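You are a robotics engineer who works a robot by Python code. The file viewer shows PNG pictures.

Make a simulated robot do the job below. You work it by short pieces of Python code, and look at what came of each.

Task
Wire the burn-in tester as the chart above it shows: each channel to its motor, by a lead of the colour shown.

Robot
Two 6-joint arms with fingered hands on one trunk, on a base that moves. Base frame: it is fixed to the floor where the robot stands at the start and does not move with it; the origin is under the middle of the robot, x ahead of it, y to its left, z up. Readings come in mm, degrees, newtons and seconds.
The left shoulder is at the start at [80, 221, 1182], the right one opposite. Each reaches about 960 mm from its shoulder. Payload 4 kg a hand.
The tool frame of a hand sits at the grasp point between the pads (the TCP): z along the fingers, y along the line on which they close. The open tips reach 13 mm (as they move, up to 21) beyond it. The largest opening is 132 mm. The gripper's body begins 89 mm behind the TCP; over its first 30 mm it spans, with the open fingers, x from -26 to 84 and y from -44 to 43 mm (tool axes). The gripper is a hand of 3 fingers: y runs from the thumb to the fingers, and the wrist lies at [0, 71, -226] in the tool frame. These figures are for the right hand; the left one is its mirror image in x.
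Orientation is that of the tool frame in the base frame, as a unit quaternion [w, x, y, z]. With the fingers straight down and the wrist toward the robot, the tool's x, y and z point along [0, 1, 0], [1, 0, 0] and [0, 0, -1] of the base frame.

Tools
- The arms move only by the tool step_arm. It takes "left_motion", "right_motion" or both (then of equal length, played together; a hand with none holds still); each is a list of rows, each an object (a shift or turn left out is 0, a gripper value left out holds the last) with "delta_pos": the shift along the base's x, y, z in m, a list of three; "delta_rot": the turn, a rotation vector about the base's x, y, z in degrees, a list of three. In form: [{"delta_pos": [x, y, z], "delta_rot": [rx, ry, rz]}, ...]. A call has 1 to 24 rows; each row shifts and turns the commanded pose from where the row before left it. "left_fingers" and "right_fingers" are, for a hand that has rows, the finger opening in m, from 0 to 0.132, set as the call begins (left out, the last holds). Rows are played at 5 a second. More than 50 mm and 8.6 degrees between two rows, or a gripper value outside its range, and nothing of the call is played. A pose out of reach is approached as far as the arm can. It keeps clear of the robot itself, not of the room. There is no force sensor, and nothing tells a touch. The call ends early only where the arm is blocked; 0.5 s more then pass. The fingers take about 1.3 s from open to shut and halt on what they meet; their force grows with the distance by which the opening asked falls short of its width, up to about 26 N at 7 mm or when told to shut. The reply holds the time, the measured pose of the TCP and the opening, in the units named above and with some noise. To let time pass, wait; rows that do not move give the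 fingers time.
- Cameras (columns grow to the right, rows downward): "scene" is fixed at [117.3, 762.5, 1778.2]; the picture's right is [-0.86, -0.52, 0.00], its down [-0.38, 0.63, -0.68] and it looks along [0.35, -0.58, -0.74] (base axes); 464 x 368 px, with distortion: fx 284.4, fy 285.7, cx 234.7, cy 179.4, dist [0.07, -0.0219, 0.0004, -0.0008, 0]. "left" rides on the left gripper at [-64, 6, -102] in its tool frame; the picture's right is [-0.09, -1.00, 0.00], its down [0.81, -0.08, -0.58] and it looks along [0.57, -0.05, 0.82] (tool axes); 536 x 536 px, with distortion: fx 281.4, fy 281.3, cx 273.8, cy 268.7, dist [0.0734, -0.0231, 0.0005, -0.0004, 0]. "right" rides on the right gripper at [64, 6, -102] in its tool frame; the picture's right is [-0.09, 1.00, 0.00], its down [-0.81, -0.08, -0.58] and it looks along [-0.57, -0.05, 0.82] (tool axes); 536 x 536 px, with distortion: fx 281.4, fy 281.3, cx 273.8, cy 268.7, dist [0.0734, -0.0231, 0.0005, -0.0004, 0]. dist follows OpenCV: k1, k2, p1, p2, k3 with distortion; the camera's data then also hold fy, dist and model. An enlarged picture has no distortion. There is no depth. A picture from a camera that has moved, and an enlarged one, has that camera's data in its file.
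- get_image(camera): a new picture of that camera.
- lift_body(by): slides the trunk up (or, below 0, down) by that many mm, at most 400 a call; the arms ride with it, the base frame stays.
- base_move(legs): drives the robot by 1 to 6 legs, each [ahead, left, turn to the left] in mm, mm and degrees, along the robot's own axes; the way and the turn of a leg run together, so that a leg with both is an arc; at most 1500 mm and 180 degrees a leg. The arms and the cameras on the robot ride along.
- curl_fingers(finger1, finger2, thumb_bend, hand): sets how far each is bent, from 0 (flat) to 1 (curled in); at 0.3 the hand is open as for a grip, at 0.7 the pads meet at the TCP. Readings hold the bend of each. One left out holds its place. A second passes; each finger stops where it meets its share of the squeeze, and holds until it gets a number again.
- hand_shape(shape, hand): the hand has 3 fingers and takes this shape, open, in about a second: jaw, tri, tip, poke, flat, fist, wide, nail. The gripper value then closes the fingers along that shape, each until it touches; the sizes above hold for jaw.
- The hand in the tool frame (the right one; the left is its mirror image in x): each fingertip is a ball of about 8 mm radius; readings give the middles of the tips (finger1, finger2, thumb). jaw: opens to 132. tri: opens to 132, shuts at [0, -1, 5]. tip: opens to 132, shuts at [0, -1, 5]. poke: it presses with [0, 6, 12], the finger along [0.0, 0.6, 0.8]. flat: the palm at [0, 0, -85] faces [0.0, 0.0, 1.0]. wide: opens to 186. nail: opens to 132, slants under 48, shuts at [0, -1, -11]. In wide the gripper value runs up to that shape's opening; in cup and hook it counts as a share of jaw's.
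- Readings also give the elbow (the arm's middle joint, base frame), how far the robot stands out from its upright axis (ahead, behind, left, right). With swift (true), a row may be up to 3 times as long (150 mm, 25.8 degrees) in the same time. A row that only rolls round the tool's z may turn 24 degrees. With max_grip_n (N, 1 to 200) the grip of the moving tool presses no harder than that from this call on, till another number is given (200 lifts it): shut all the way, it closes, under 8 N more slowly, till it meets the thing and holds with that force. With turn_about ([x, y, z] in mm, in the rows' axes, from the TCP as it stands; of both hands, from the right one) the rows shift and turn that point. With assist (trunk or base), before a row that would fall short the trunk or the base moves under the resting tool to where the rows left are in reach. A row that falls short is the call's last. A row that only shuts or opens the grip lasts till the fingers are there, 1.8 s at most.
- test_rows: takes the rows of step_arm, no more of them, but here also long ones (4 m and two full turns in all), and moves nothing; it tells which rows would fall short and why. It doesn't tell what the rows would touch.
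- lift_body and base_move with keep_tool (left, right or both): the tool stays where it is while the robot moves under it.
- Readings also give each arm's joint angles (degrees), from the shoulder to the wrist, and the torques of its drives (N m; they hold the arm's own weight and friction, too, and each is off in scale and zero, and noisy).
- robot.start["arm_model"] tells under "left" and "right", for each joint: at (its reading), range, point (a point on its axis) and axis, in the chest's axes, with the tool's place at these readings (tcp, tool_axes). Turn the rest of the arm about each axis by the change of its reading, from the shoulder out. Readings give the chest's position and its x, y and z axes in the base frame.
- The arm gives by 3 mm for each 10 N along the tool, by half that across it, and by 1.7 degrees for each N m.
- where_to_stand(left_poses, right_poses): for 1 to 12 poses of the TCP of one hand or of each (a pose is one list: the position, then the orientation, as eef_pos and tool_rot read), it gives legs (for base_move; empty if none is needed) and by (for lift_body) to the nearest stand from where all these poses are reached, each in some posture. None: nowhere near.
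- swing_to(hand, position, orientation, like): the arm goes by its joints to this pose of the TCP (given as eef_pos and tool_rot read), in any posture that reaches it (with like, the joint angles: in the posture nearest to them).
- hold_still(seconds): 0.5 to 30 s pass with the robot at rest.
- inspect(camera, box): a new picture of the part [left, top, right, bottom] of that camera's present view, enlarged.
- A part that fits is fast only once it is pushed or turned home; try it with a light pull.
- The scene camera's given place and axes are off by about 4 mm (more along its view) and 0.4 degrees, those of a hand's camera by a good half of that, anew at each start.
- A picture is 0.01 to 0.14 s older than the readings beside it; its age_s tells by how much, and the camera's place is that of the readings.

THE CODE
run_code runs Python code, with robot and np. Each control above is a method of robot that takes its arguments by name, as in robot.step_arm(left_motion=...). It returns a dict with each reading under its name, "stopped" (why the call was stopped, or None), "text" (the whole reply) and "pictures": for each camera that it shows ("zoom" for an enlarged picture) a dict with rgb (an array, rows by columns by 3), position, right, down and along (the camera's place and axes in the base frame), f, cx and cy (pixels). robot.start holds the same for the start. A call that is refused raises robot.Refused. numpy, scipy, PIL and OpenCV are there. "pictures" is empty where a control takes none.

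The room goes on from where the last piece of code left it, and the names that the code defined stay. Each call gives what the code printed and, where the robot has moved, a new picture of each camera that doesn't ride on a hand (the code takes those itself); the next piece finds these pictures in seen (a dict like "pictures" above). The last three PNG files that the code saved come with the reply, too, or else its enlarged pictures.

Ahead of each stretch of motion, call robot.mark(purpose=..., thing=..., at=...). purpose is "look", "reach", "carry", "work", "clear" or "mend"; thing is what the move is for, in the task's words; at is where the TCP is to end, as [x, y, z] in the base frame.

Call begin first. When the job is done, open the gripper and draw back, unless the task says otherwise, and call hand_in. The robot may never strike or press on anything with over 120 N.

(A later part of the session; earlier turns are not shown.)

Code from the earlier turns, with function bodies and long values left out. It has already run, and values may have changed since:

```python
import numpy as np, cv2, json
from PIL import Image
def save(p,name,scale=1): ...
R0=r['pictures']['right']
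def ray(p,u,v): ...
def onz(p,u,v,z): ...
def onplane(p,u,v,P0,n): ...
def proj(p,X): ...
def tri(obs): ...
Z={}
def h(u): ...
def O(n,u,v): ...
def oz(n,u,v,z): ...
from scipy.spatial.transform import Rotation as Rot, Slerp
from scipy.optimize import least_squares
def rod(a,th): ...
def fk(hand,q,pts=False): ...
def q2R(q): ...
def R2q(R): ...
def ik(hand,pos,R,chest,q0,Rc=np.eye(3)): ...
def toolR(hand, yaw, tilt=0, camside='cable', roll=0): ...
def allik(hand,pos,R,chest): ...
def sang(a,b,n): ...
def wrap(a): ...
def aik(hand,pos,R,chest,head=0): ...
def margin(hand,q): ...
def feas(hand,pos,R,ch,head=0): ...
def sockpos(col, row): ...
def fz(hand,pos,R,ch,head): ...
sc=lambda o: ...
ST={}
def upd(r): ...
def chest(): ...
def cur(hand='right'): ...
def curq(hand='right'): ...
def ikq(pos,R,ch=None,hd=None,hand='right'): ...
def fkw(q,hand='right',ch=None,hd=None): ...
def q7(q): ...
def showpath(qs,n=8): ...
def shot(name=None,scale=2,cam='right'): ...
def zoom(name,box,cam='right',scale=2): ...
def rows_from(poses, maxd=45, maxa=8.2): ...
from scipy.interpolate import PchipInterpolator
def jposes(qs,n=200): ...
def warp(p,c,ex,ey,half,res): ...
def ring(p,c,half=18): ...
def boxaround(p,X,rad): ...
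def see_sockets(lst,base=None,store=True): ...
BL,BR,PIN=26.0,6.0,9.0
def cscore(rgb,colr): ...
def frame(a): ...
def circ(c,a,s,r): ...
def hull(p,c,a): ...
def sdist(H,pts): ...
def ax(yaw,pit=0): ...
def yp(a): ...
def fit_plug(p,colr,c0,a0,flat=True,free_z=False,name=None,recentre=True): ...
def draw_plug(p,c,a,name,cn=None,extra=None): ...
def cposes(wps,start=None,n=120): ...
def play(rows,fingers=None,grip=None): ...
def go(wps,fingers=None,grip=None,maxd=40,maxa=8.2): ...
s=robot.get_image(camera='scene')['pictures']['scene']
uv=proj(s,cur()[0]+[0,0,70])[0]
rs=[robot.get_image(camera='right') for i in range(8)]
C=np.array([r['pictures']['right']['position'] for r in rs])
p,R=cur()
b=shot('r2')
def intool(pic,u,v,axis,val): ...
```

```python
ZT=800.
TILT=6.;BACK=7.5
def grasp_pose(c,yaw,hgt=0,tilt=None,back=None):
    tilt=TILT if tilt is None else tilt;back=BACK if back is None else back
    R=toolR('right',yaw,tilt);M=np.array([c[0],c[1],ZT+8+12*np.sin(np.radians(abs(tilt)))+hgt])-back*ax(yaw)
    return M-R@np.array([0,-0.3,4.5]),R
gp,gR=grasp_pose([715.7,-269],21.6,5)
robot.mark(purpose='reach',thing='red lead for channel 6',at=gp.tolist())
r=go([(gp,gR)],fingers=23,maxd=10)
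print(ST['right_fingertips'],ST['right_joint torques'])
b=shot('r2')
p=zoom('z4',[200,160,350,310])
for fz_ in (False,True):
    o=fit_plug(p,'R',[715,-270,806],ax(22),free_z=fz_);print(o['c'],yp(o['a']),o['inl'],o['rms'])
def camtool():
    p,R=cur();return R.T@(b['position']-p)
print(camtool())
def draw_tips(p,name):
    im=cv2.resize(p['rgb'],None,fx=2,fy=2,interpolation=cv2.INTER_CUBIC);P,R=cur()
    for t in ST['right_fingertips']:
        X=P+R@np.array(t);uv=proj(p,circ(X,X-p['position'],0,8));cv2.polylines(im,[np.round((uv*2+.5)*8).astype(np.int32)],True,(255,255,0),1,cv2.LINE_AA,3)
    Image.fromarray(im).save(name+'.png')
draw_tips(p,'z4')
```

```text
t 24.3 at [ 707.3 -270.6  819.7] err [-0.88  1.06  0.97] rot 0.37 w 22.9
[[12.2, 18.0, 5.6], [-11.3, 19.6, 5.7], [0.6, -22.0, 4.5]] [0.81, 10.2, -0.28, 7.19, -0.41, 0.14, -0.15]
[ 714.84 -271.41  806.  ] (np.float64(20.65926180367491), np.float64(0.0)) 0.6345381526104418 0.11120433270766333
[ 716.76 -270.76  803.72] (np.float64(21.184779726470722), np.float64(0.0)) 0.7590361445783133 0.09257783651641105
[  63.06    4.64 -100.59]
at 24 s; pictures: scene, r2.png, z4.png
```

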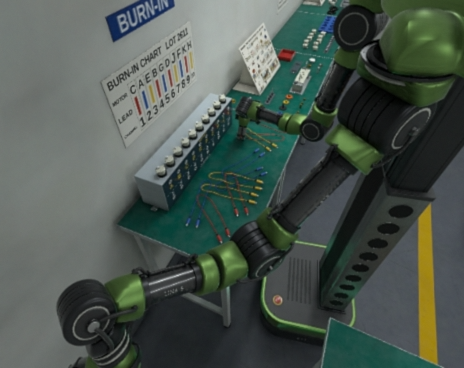

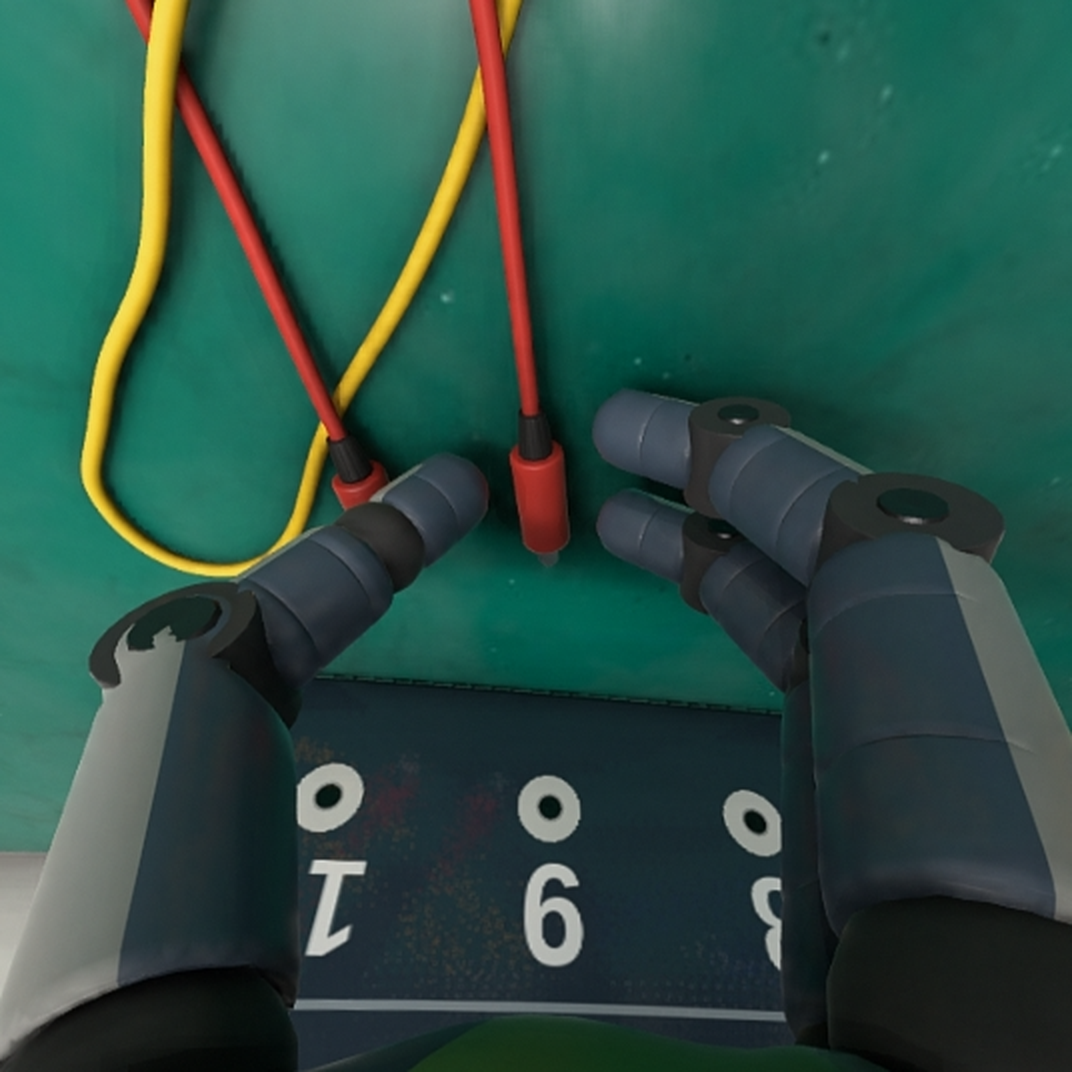

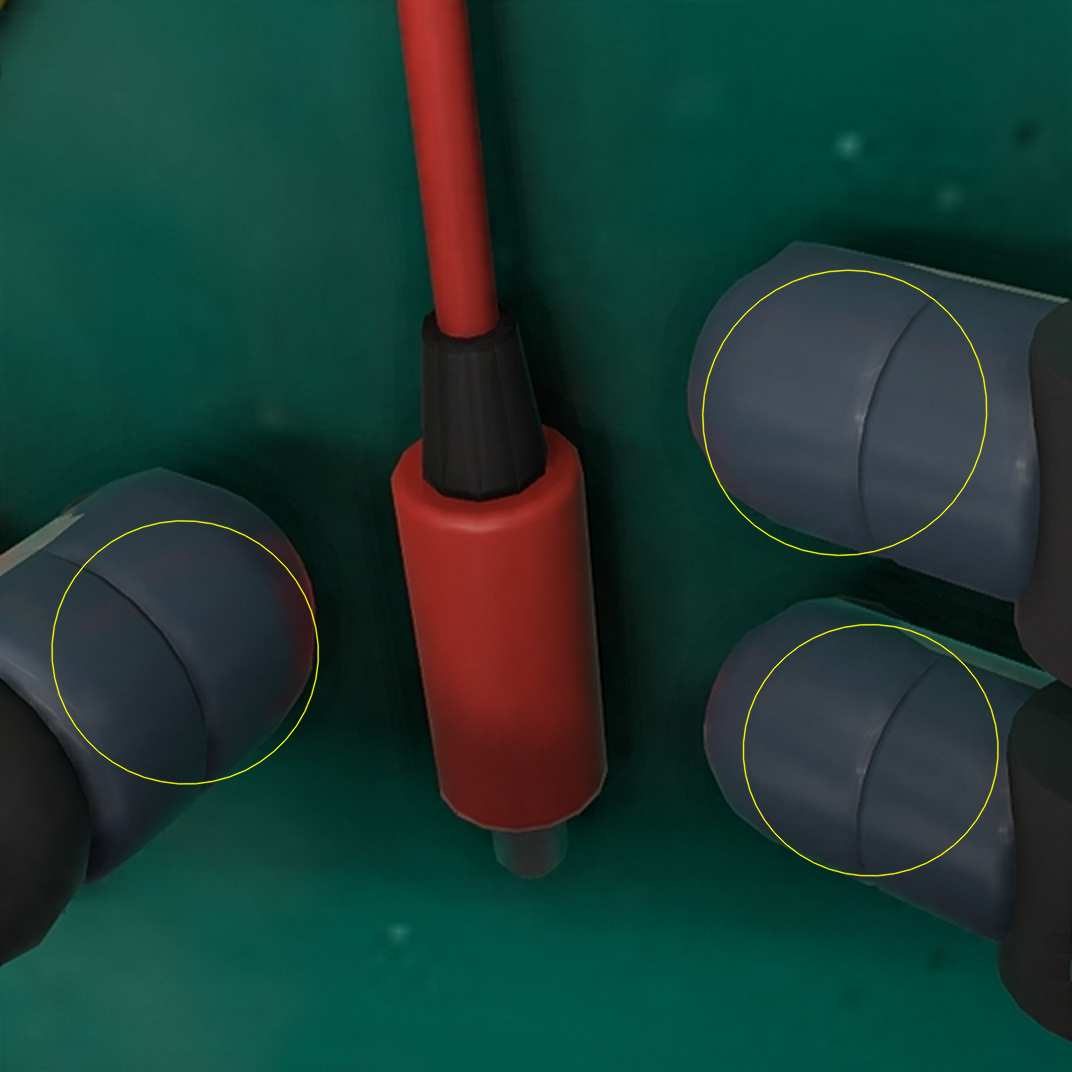

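```python
LOG=[]
for i in range(5):
    r=upd(robot.hold_still(seconds=0.5));b=shot();p=zoom(None,[200,160,350,310]);P,R=cur()
    o=fit_plug(p,'R',[715,-270,806],ax(22),free_z=True)
    Rc=np.stack([b['right'],b['down'],b['along']],1)
    print(P,b['position'],R.T@(b['position']-P),np.degrees(Rot.from_matrix(R@gR.T).as_rotvec()),'plug in cam',Rc.T@(o['c']-b['position']),ST['right_fingertips'])
    LOG.append((P,R,b['position'],Rc,o['c']))
print(np.mean([l[1].T@l[3] for l in LOG],0)*100)
```

```text
[ 707.3 -270.6  819.2] [ 636.9 -293.1  912.3] [  63.12    4.86 -100.61] [-0.04 -0.31  0.09] plug in cam [ -1.78  -9.52 136.2 ] [[12.2, 18.0, 5.6], [-11.3, 19.6, 5.7], [0.6, -22.0, 4.5]]
[ 707.2 -270.5  819.2] [ 636.9 -293.   912.3] [  63.06    4.64 -100.59] [-0.15 -0.33  0.08] plug in cam [ -1.82  -9.45 136.3 ] [[12.2, 18.0, 5.6], [-11.3, 19.6, 5.7], [0.6, -22.0, 4.5]]
[ 707.3 -270.5  819.3] [ 636.9 -293.   912.4] [  63.12    4.86 -100.61] [-0.04 -0.31  0.09] plug in cam [ -1.8   -9.54 136.31] [[12.2, 18.0, 5.6], [-11.3, 19.6, 5.7], [0.6, -22.0, 4.5]]
[ 707.3 -270.6  819.3] [ 636.9 -293.   912.4] [  63.08    4.96 -100.61] [-0.04 -0.31  0.09] plug in cam [ -1.8   -9.51 136.34] [[12.2, 18.0, 5.6], [-11.3, 19.6, 5.7], [0.6, -22.0, 4.5]]
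[ 707.3 -270.6  819.3] [ 636.9 -293.   912.4] [  63.08    4.96 -100.61] [-0.04 -0.31  0.09] plug in cam [ -1.81  -9.55 136.38] [[12.2, 18.0, 5.6], [-11.3, 19.6, 5.7], [0.6, -22.0, 4.5]]
[[ -9.21 -81.48 -57.23]
 [ 99.57  -7.46  -5.43]
 [  0.16 -57.49  81.82]]
at 27 s; pictures: scene, 087_zoom.png, 090_zoom.png, 093_zoom.png
```

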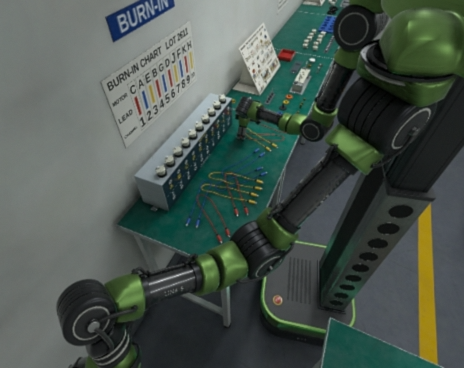

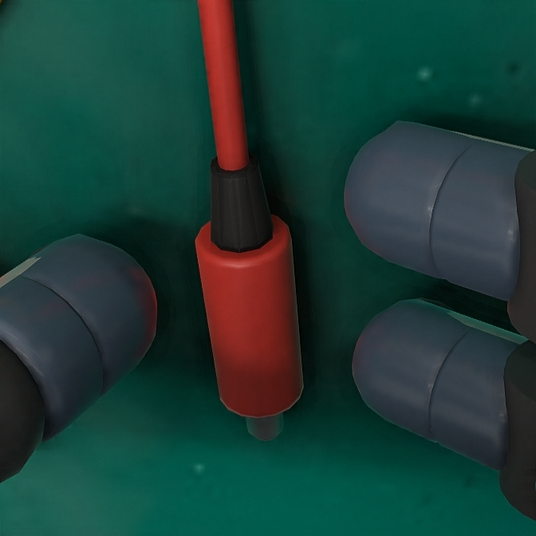

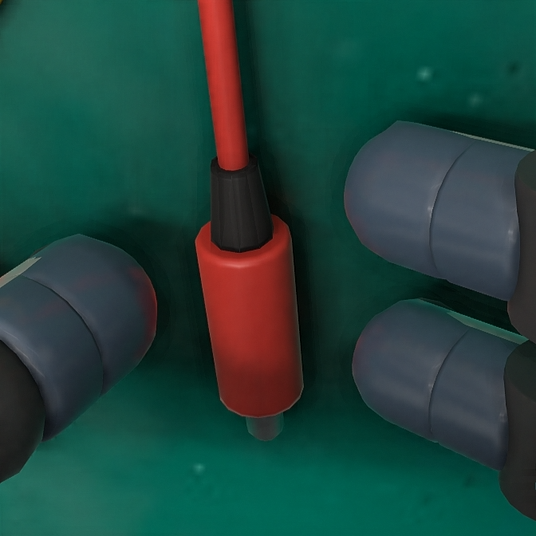

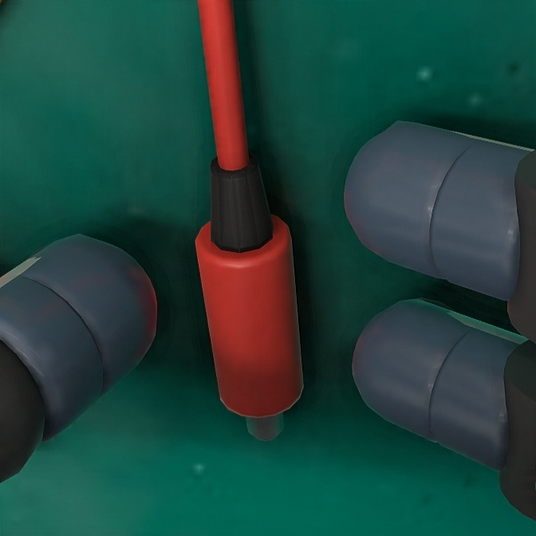

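```python
RCT=Rot.from_matrix(np.mean([l[1].T@l[3] for l in LOG],0)).as_matrix()
# nominal axes from the data sheet, orthonormalised with the measured ones as a check
print(np.degrees(Rot.from_matrix(RCT.T@Rot.from_matrix(np.array([[-0.09,1,0],[-0.81,-0.08,-0.58],[-0.57,-0.05,0.82]]).T).as_matrix()).as_rotvec()))
R00=q2R(robot.start['right_tool_rot']);print(np.degrees(Rot.from_matrix(RCT.T@R00.T@np.stack([R0['right'],R0['down'],R0['along']],1)).as_rotvec()),R00.T@(R0['position']-robot.start['right_eef_pos']))
CT=np.array([64,6,-102.])
def camR(p): return np.stack([p['right'],p['down'],p['along']],1)
def repose(p,base,P,R):
    # picture p (zoom or full) put at tool pose P,R with my own mount
    q=dict(p);M=R@RCT@camR(base).T@camR(p);q['position']=P+R@CT;q['right'],q['down'],q['along']=M.T;return q
b=shot();p=zoom(None,[200,160,350,310]);pt=repose(p,b,np.zeros(3),np.eye(3))
tips=np.array([[12,19.2,5],[-12,19.2,5],[0,-20.8,4]]);obs=np.array([[835,392],[835,728],[178,608]])/2-.25
for free in (2,3):
    def f(x):
        q=dict(pt);q['position']=pt['position']+RCT[:,:free]@x;return (proj(q,tips)-obs).ravel()
    s=least_squares(f,np.zeros(free));print(s.x,RCT[:,:free]@s.x,s.fun)
o=fit_plug(repose(p,b,np.array([708.2,-271.5,818.5]),gR),'R',[715,-270,806],ax(22),free_z=True);print(o['c'],yp(o['a']),o['inl'])
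```

```text
[-0.1   0.19  0.14]
[ 0.   -0.01 -0.  ] [  64.67    5.75 -100.78]
[0.63 2.61] [-2.18  0.44 -1.5 ] [-1.94 -5.75 -0.77 -1.21  2.82  7.31]
[0.65 2.57 0.32] [-2.34  0.44 -1.21] [-1.65 -6.   -0.5  -1.01  2.25  7.39]
[ 716.16 -271.03  804.22] (np.float64(21.05876450836054), np.float64(0.0)) 0.728744939271255
at 27 s; pictures: 096_zoom.png
```

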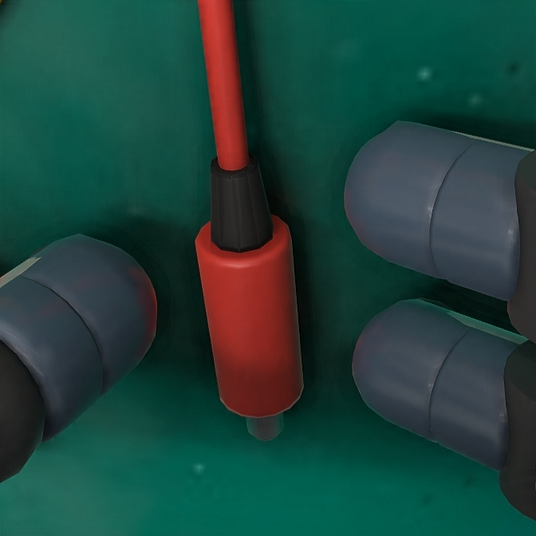

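```python
CT=np.array([62.2,6.4,-103.])
CMD=[np.array([708.2,-271.5,818.5]),gR.copy()]
ERR=[]
def play(rows,fingers=None,grip=None,learn=True):
    for i in range(0,len(rows),24):
        kw=dict(right_motion=rows[i:i+24])
        if fingers is not None and i==0: kw['right_fingers']=fingers/1000
        if grip is not None and i==0: kw['max_grip_n']=grip
        r=upd(robot.step_arm(**kw))
        for w in rows[i:i+24]:
            CMD[0]=CMD[0]+1000*np.array(w.get('delta_pos',[0,0,0]));CMD[1]=Rot.from_rotvec(np.radians(w.get('delta_rot',[0,0,0]))).as_matrix()@CMD[1]
        if r['stopped']:
            print(r['text']);CMD[0],CMD[1]=cur();break
    return r
def go(wps,fingers=None,grip=None,maxd=40,maxa=8.2,quiet=False,extra=0):
    r=play(rows_from(cposes(wps,start=tuple(CMD)),maxd,maxa)+[{}]*0+[{'delta_pos':[0,0,0]}]*extra,fingers,grip)
    p,R=cur();e=p-CMD[0];er=np.degrees(Rot.from_matrix(R@CMD[1].T).as_rotvec());ERR.append(np.r_[e,er])
    if not quiet: print('t %.1f cmd'%r['time'],CMD[0],'meas-cmd',e,er,'w',ST['right_gripper_width'])
    return r
def grip(w,n=None,k=1):
    r=play([{'delta_pos':[0,0,0]}]*k,w,n);print('t %.1f'%r['time'],'w',ST['right_gripper_width'],ST['right_fingertips'],'meas-cmd',cur()[0]-CMD[0]);return r
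_raw={}
def shot(name=None,scale=2,cam='right'):
    p=robot.get_image(camera=cam)['pictures'][cam]
    if cam=='right': _raw['b']=p;p=repose(p,p,*CMD)
    if name: save(p,name+'.png',scale);Z[name]=p
    return p
def zoom(name,box,cam='right',scale=2):
    if cam=='right': b=robot.get_image(camera=cam)['pictures'][cam]
    p=robot.inspect(camera=cam,box=[int(round(x)) for x in box])['pictures']['zoom']
    if cam=='right': p=repose(p,b,*CMD)
    if name: save(p,name+'.png',scale);Z[name]=p
    return p
HB=[200,160,350,310]
o=fit_plug(zoom(None,HB),'R',[715,-270,806],ax(22),free_z=True);print(o['c'],yp(o['a']))
ZT=799.5
o=fit_plug(zoom(None,HB),'R',[715,-270,ZT+6],ax(22));print(o['c'],yp(o['a']))
gp,gR=grasp_pose(o['c'],21.2,0)
go([(gp,gR)],maxd=6);print(ST['right_joint torques'],ST['right_fingertips'])
o=fit_plug(zoom('z3',HB),'R',[715,-270,806],ax(22),free_z=True);print(o['c'],yp(o['a']))
grip(0,15)
zoom('z4',HB);
```

```text
[ 717.55 -270.04  805.43] (np.float64(21.0773104940146), np.float64(0.0))
[ 717.5  -270.05  805.5 ] (np.float64(21.063760111219224), np.float64(0.0))
t 27.4 cmd [ 709.96 -272.66  813.23] meas-cmd [-2.56  0.86  2.57] [-0.15 -0.33  0.48] w 23.1
[0.74, 9.12, -0.35, 5.55, -0.25, 0.22, -0.23] [[12.2, 18.0, 5.6], [-11.3, 19.6, 5.7], [0.6, -22.0, 4.5]]
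[ 717.92 -270.19  803.57] (np.float64(20.58268715623764), np.float64(0.0))
t 28.9 w 3.6 [[12.3, 10.7, 4.2], [-12.3, 10.7, 6.1], [-0.4, -9.9, 4.3]] meas-cmd [-2.46  0.56  2.87]
at 29 s; pictures: scene, z3.png, z4.png
```

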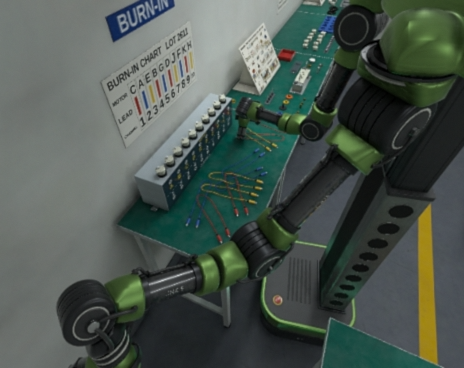

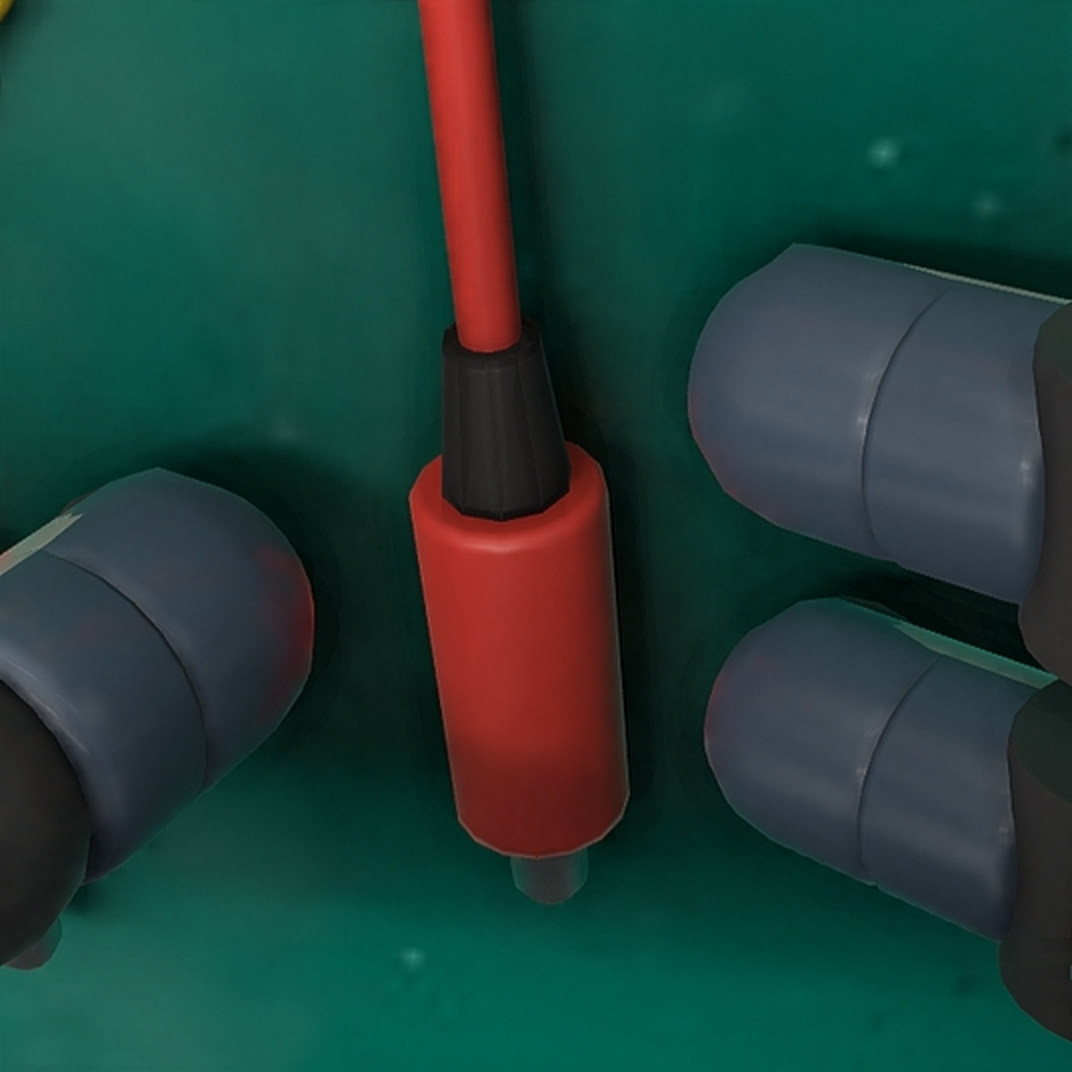

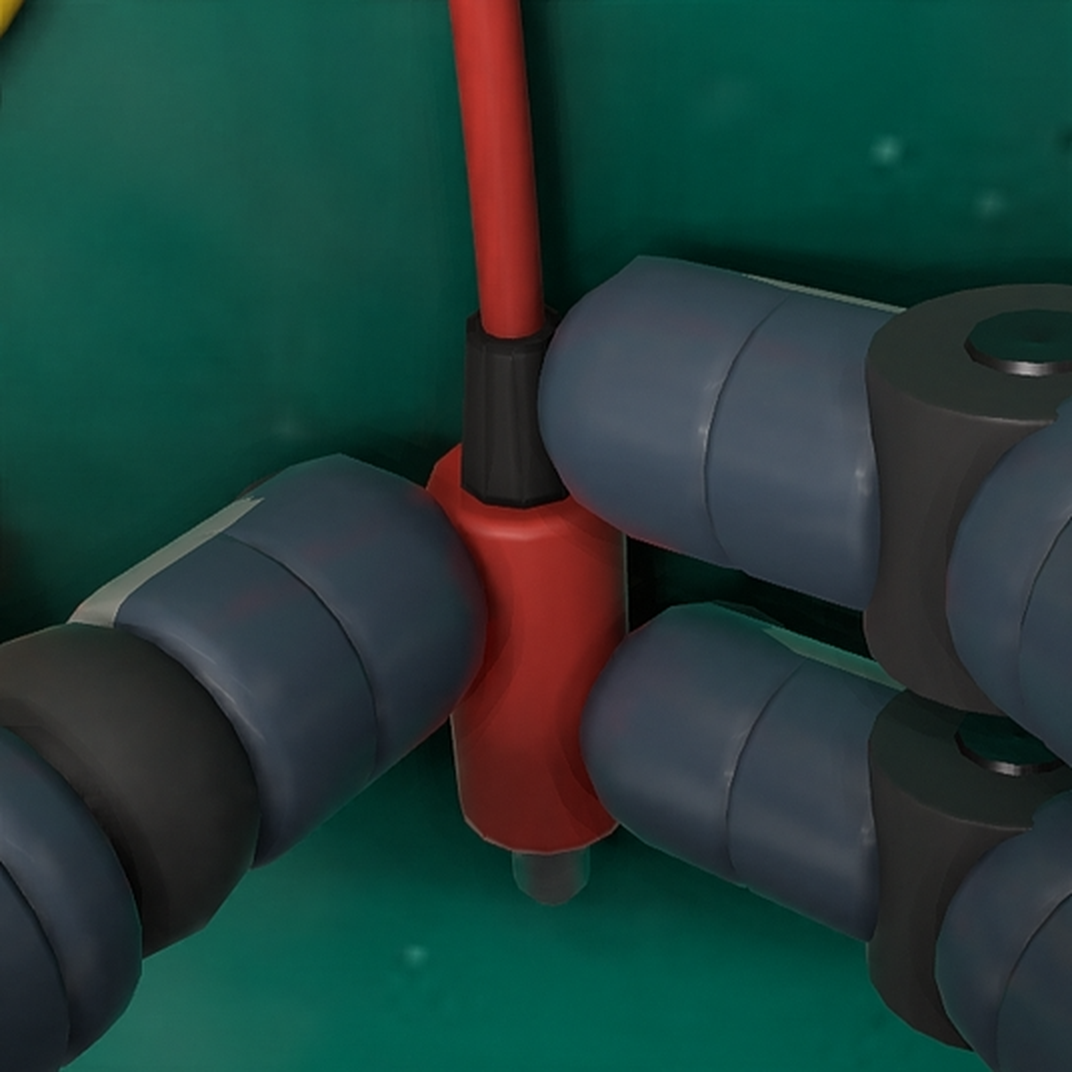

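```python
robot.mark(purpose='carry',thing='red lead for channel 6',at=(CMD[0]+[0,0,12]).tolist())
go([(CMD[0]+[0,0,12],CMD[1])],maxd=6);print(ST['right_joint torques'],ST['right_fingertips'])
p=zoom('z4',HB)
def inhand(colr,name=None,box=None,init=None):
    p=zoom(None,box or HB)
    c0,a0=init if init is not None else (np.array([-7,0,10.]),np.array([-1,0,0.1]))
    o=fit_plug(p,colr,CMD[0]+CMD[1]@c0,CMD[1]@a0,flat=False,name=name,recentre=False)
    if o is None: return None
    o['ct']=CMD[1].T@(o['c']-CMD[0]);o['at']=CMD[1].T@o['a'];o['tipt']=o['ct']+o['at']*(BL/2+PIN)
    print('in hand c',o['ct'],'tip',o['tipt'],'yaw %.1f pitch %.1f'%(np.degrees(np.arctan2(o['at'][1],-o['at'][0])),np.degrees(np.arcsin(o['at'][2]))),'inl %.2f n %d rms %.2f'%(o['inl'],o['n'],o['rms']))
    return o
o=inhand('R','z5')
```

```text
t 29.9 cmd [ 709.96 -272.66  825.23] meas-cmd [ 0.04 -0.34  0.67] [-0.11 -0.44  0.03] w 1.2
[-0.16, 10.07, -0.68, 7.39, -0.47, 0.17, -0.15] [[12.0, 7.0, 4.4], [-11.9, 6.2, 3.7], [0.0, -4.4, 1.4]]
in hand c [ 20.2  -31.23 -31.78] tip [ 15.26 -51.62 -38.4 ] yaw -76.4 pitch -17.5 inl 0.79 n 46 rms 0.11
at 30 s; pictures: scene, z4.png, z5.png
```

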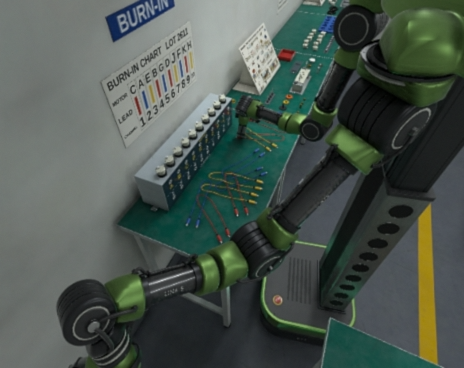

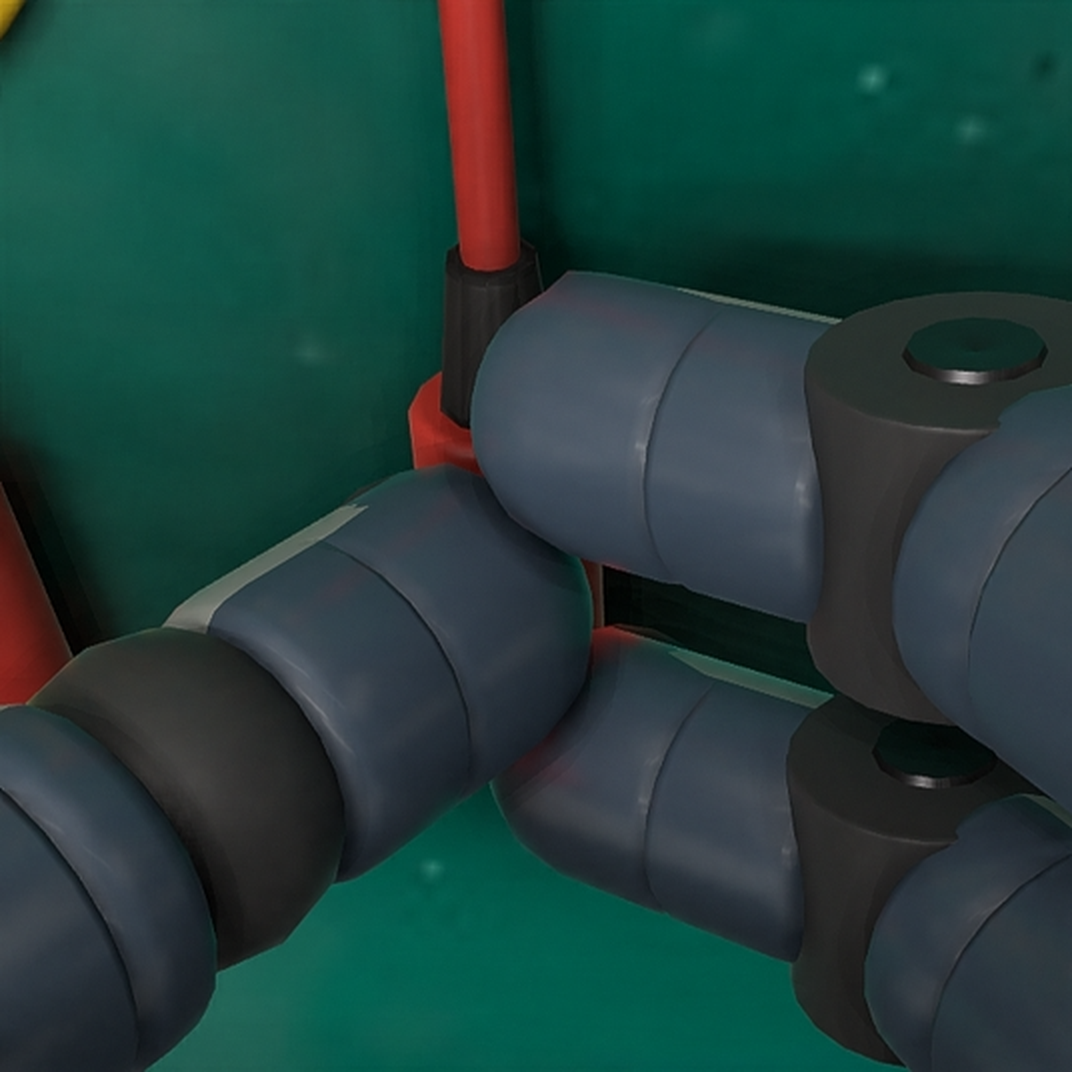

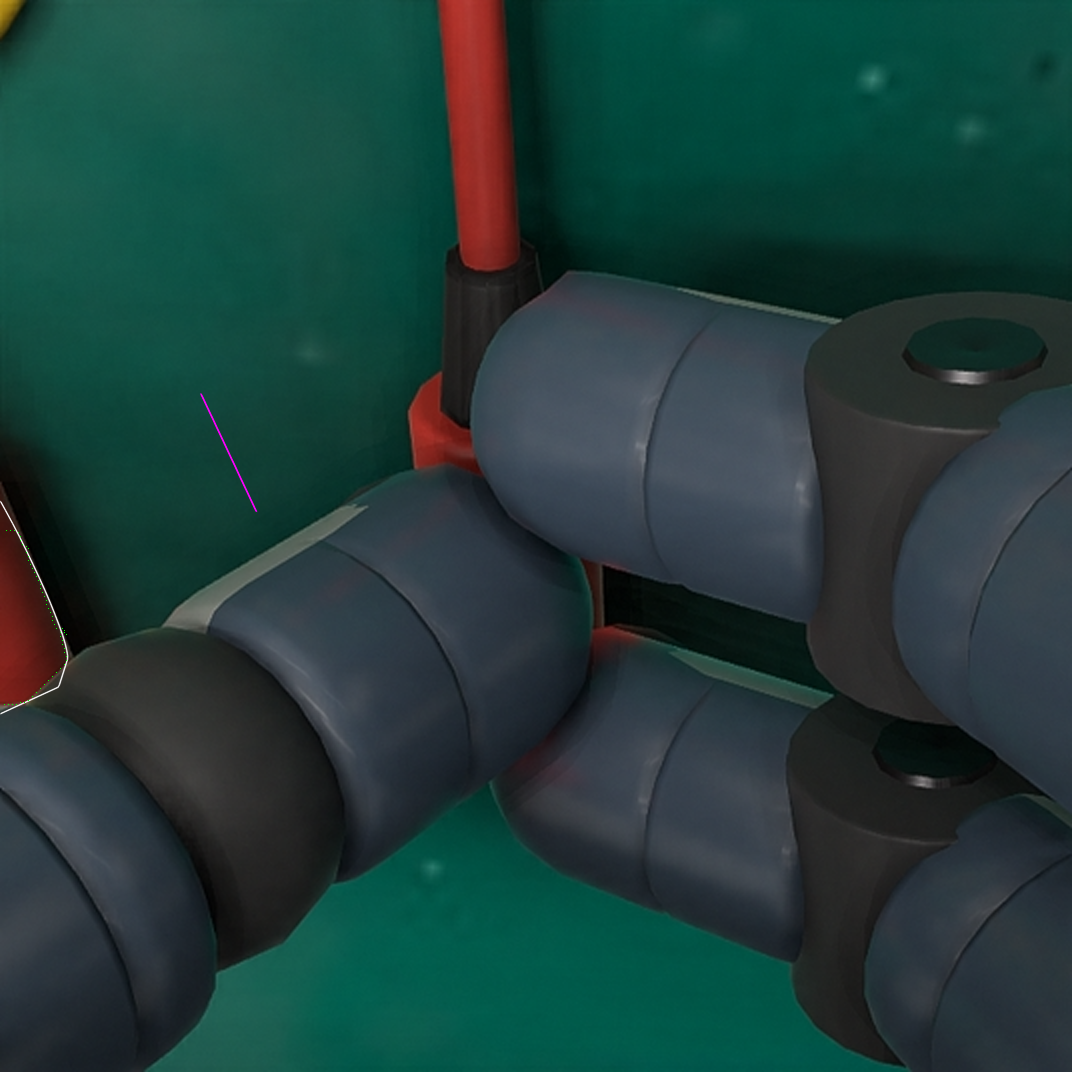

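```python
b=shot();bt=repose(_raw['b'],_raw['b'],np.zeros(3),np.eye(3))
def it(u,v,x): return onplane(bt,h(u),h(v),[x,0,0],np.array([1.,0,0]))
print('nail: f1 distal',it(802,430,22),'f1 tip',it(658,470,12),'f2 tip',it(655,570,-12),'f2 distal',it(778,550,-2),'mid',it(1060,520,25),'thumb ball',it(318,598,0),'thumb tip',it(428,535,0),'thumb mid',it(45,665,12))
print('tip: f1 distal',it(762,412,22),'f1 tip',it(652,428,12),'thumb ball',it(362,550,0),'thumb tip',it(438,495,0))
```

```text
nail: f1 distal [ 22.    41.61 -21.82] f1 tip [ 12.    21.54 -12.48] f2 tip [-12.    21.58 -11.35] f2 distal [ -2.    41.89 -20.39] mid [ 25.    54.85 -53.37] thumb ball [  0.   -40.08 -27.18] thumb tip [ -0.   -23.72  -9.92] thumb mid [ 12.   -62.78 -51.06]
tip: f1 distal [ 22.    38.05 -13.91] f1 tip [12.   23.08  5.39] thumb ball [  0.   -36.12 -13.45] thumb tip [  0.   -24.26   5.83]
at 30 s; pictures: none, as the robot has not moved
```

```python
robot.mark(purpose='mend',thing='red lead for channel 6',at=[710,-272,800])
go([(CMD[0]+[0,0,20],CMD[1])],fingers=24,maxd=20)
upd(robot.hand_shape(shape='nail',hand='right'))
grip(22,200)
o=fit_plug(zoom('z3',[190,130,350,290]),'R',[717,-270,ZT+6],ax(22));print(o['c'],yp(o['a']),o['inl'])
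TILT=5.
def grasp_pose(c,yaw,hgt=0,tilt=None,back=None):
    tilt=TILT if tilt is None else tilt;back=BACK if back is None else back
    R=toolR('right',yaw,tilt);M=np.array([c[0],c[1],ZT+9+12*np.sin(np.radians(abs(tilt)))+hgt])-back*ax(yaw)
    return M-R@np.array([0,-0.3,-11]),R
gp,gR=grasp_pose(o['c'],yp(o['a'])[0],3)
go([(gp,gR)],maxd=12);print(ST['right_joint torques'],ST['right_fingertips'])
HB=[195,175,345,325]
p=zoom('z4',HB);o=fit_plug(p,'R',[717,-270,806],ax(22),free_z=True);print(o['c'],yp(o['a']),o['inl'])
shot('r2');
```

```text
t 30.8 cmd [ 709.96 -272.66  845.23] meas-cmd [-0.76  0.16 -0.83] [-0.11 -0.44  0.03] w 21.3
t 34.3 w 21.2 [[12.9, 19.2, -11.3], [-11.9, 18.6, -11.6], [0.3, -18.8, -11.9]] meas-cmd [-0.46  0.06 -0.73]
[ 718.62 -271.15  805.5 ] (np.float64(19.092431689508516), np.float64(0.0)) 0.8082191780821918
t 36.0 cmd [ 712.34 -273.    801.59] meas-cmd [-1.24 -1.4   1.31] [-0.45 -0.31  0.13] w 21.3
[0.45, 9.96, -0.07, 7.2, -0.45, 0.17, -0.14] [[12.9, 19.2, -11.3], [-11.9, 18.6, -11.6], [0.4, -19.7, -11.5]]
[ 720.05 -270.18  805.46] (np.float64(18.687317143137975), np.float64(0.0)) 0.7116104868913857
at 36 s; pictures: scene, z3.png, z4.png, r2.png
```

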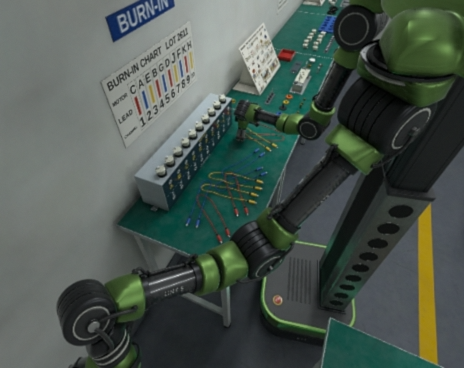

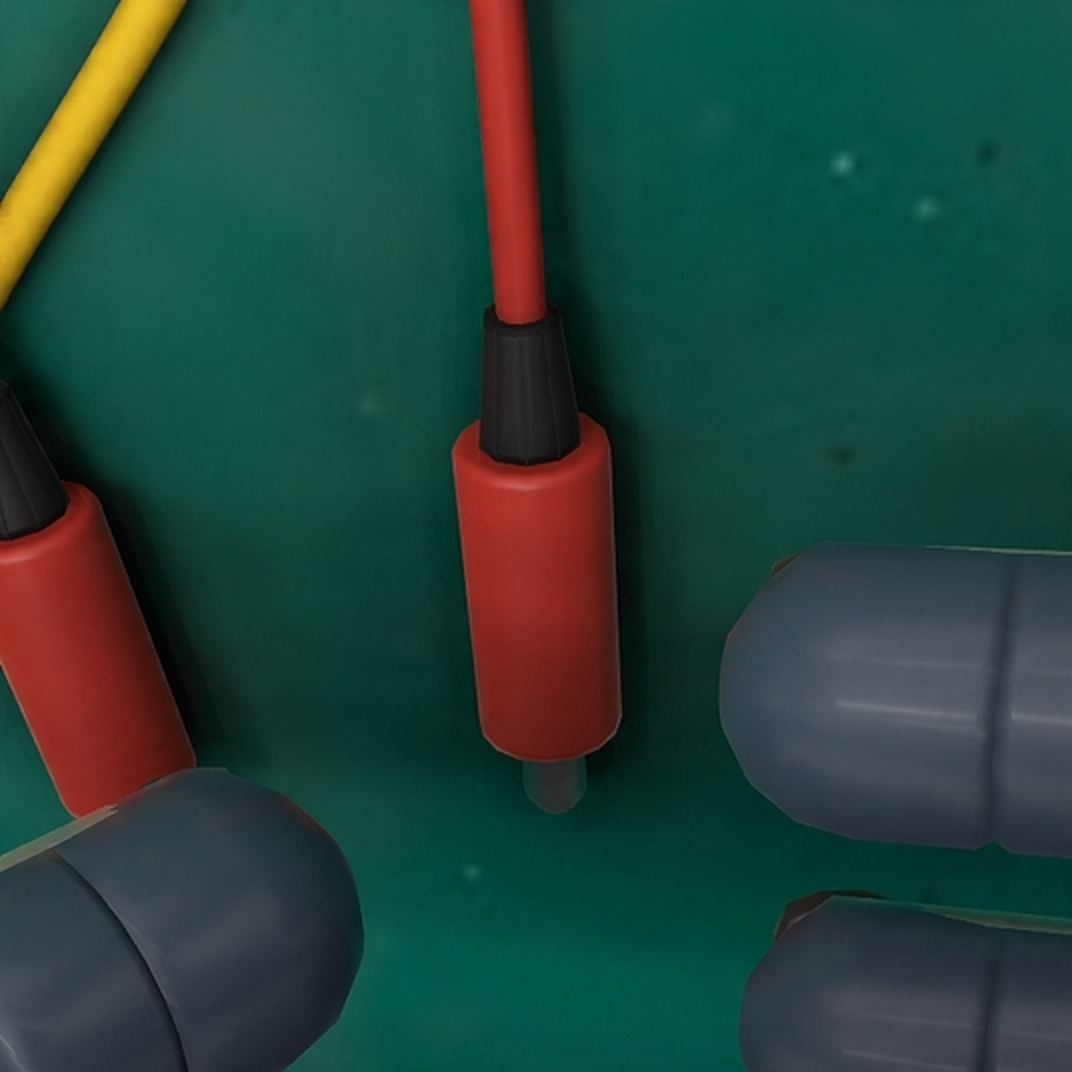

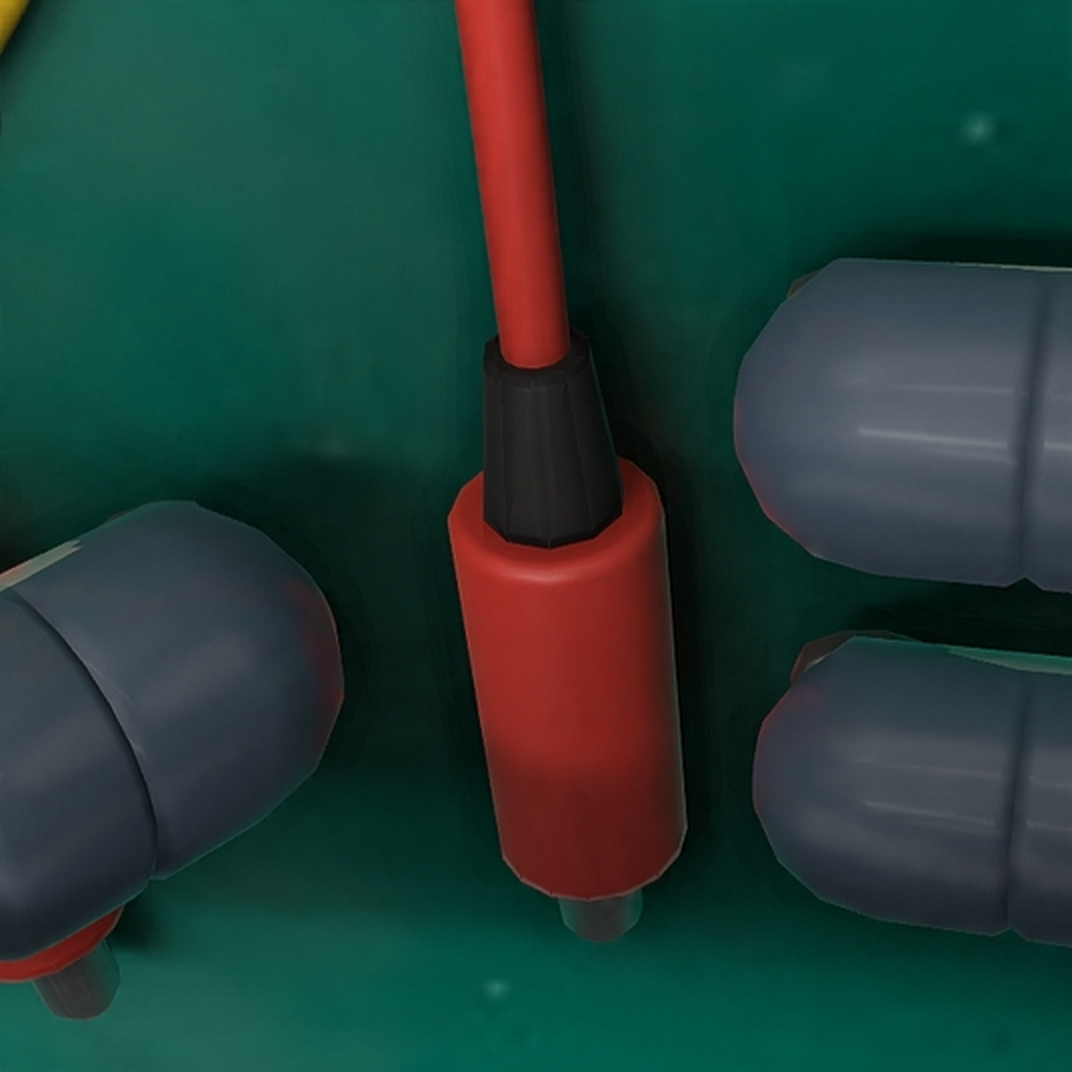

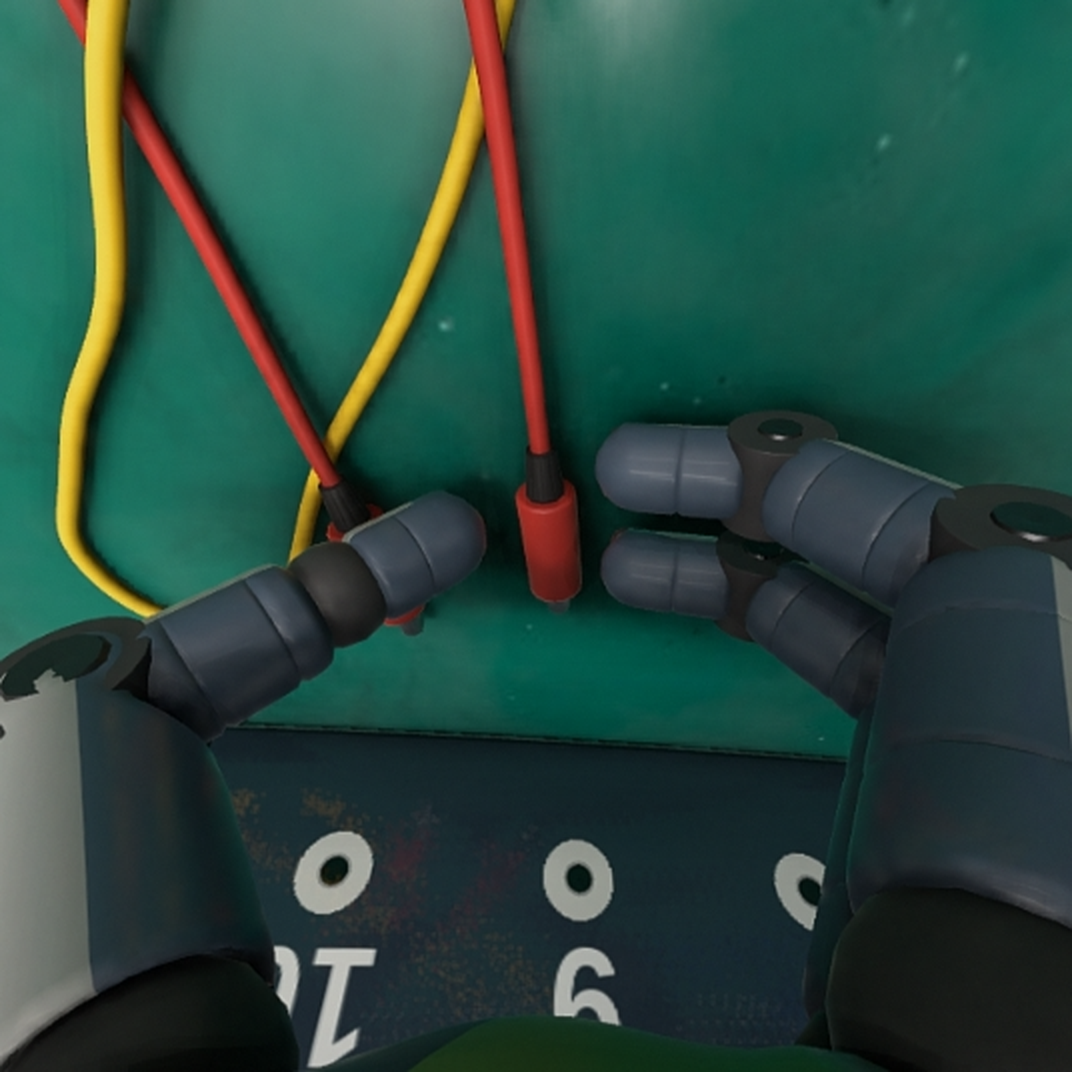

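```python
robot.mark(purpose='reach',thing='red lead for channel 6',at=[713,-273,797])
gp,gR=grasp_pose(o['c'],19,-1.5,back=8)
go([(gp,gR)],maxd=6);print(ST['right_joint torques'],ST['right_fingertips'])
p=zoom('z3',HB);o=fit_plug(p,'R',[717,-270,806],ax(22),free_z=True);print(o['c'],yp(o['a']),o['inl'])
grip(0,5);print(ST['right_joint torques'])
zoom('z4',HB);
```

```text
t 36.8 cmd [ 713.3  -272.19  797.09] meas-cmd [-0.3  -1.01  2.11] [-0.45 -0.31  0.22] w 21.3
[-0.28, 9.44, -0.2, 7.57, -0.48, 0.07, -0.16] [[12.9, 19.2, -11.3], [-11.9, 18.6, -11.6], [0.4, -19.7, -11.5]]
[ 718.69 -271.06  805.06] (np.float64(18.627886831551805), np.float64(0.0)) 0.740072202166065
t 38.0 w 5.8 [[12.4, 10.7, -10.9], [-11.9, 11.0, -10.8], [-0.2, -12.2, -11.7]] meas-cmd [-0.6  -0.71  2.01]
[0.31, 9.64, -0.82, 6.78, -0.38, 0.16, -0.16]
at 38 s; pictures: scene, z3.png, z4.png
```

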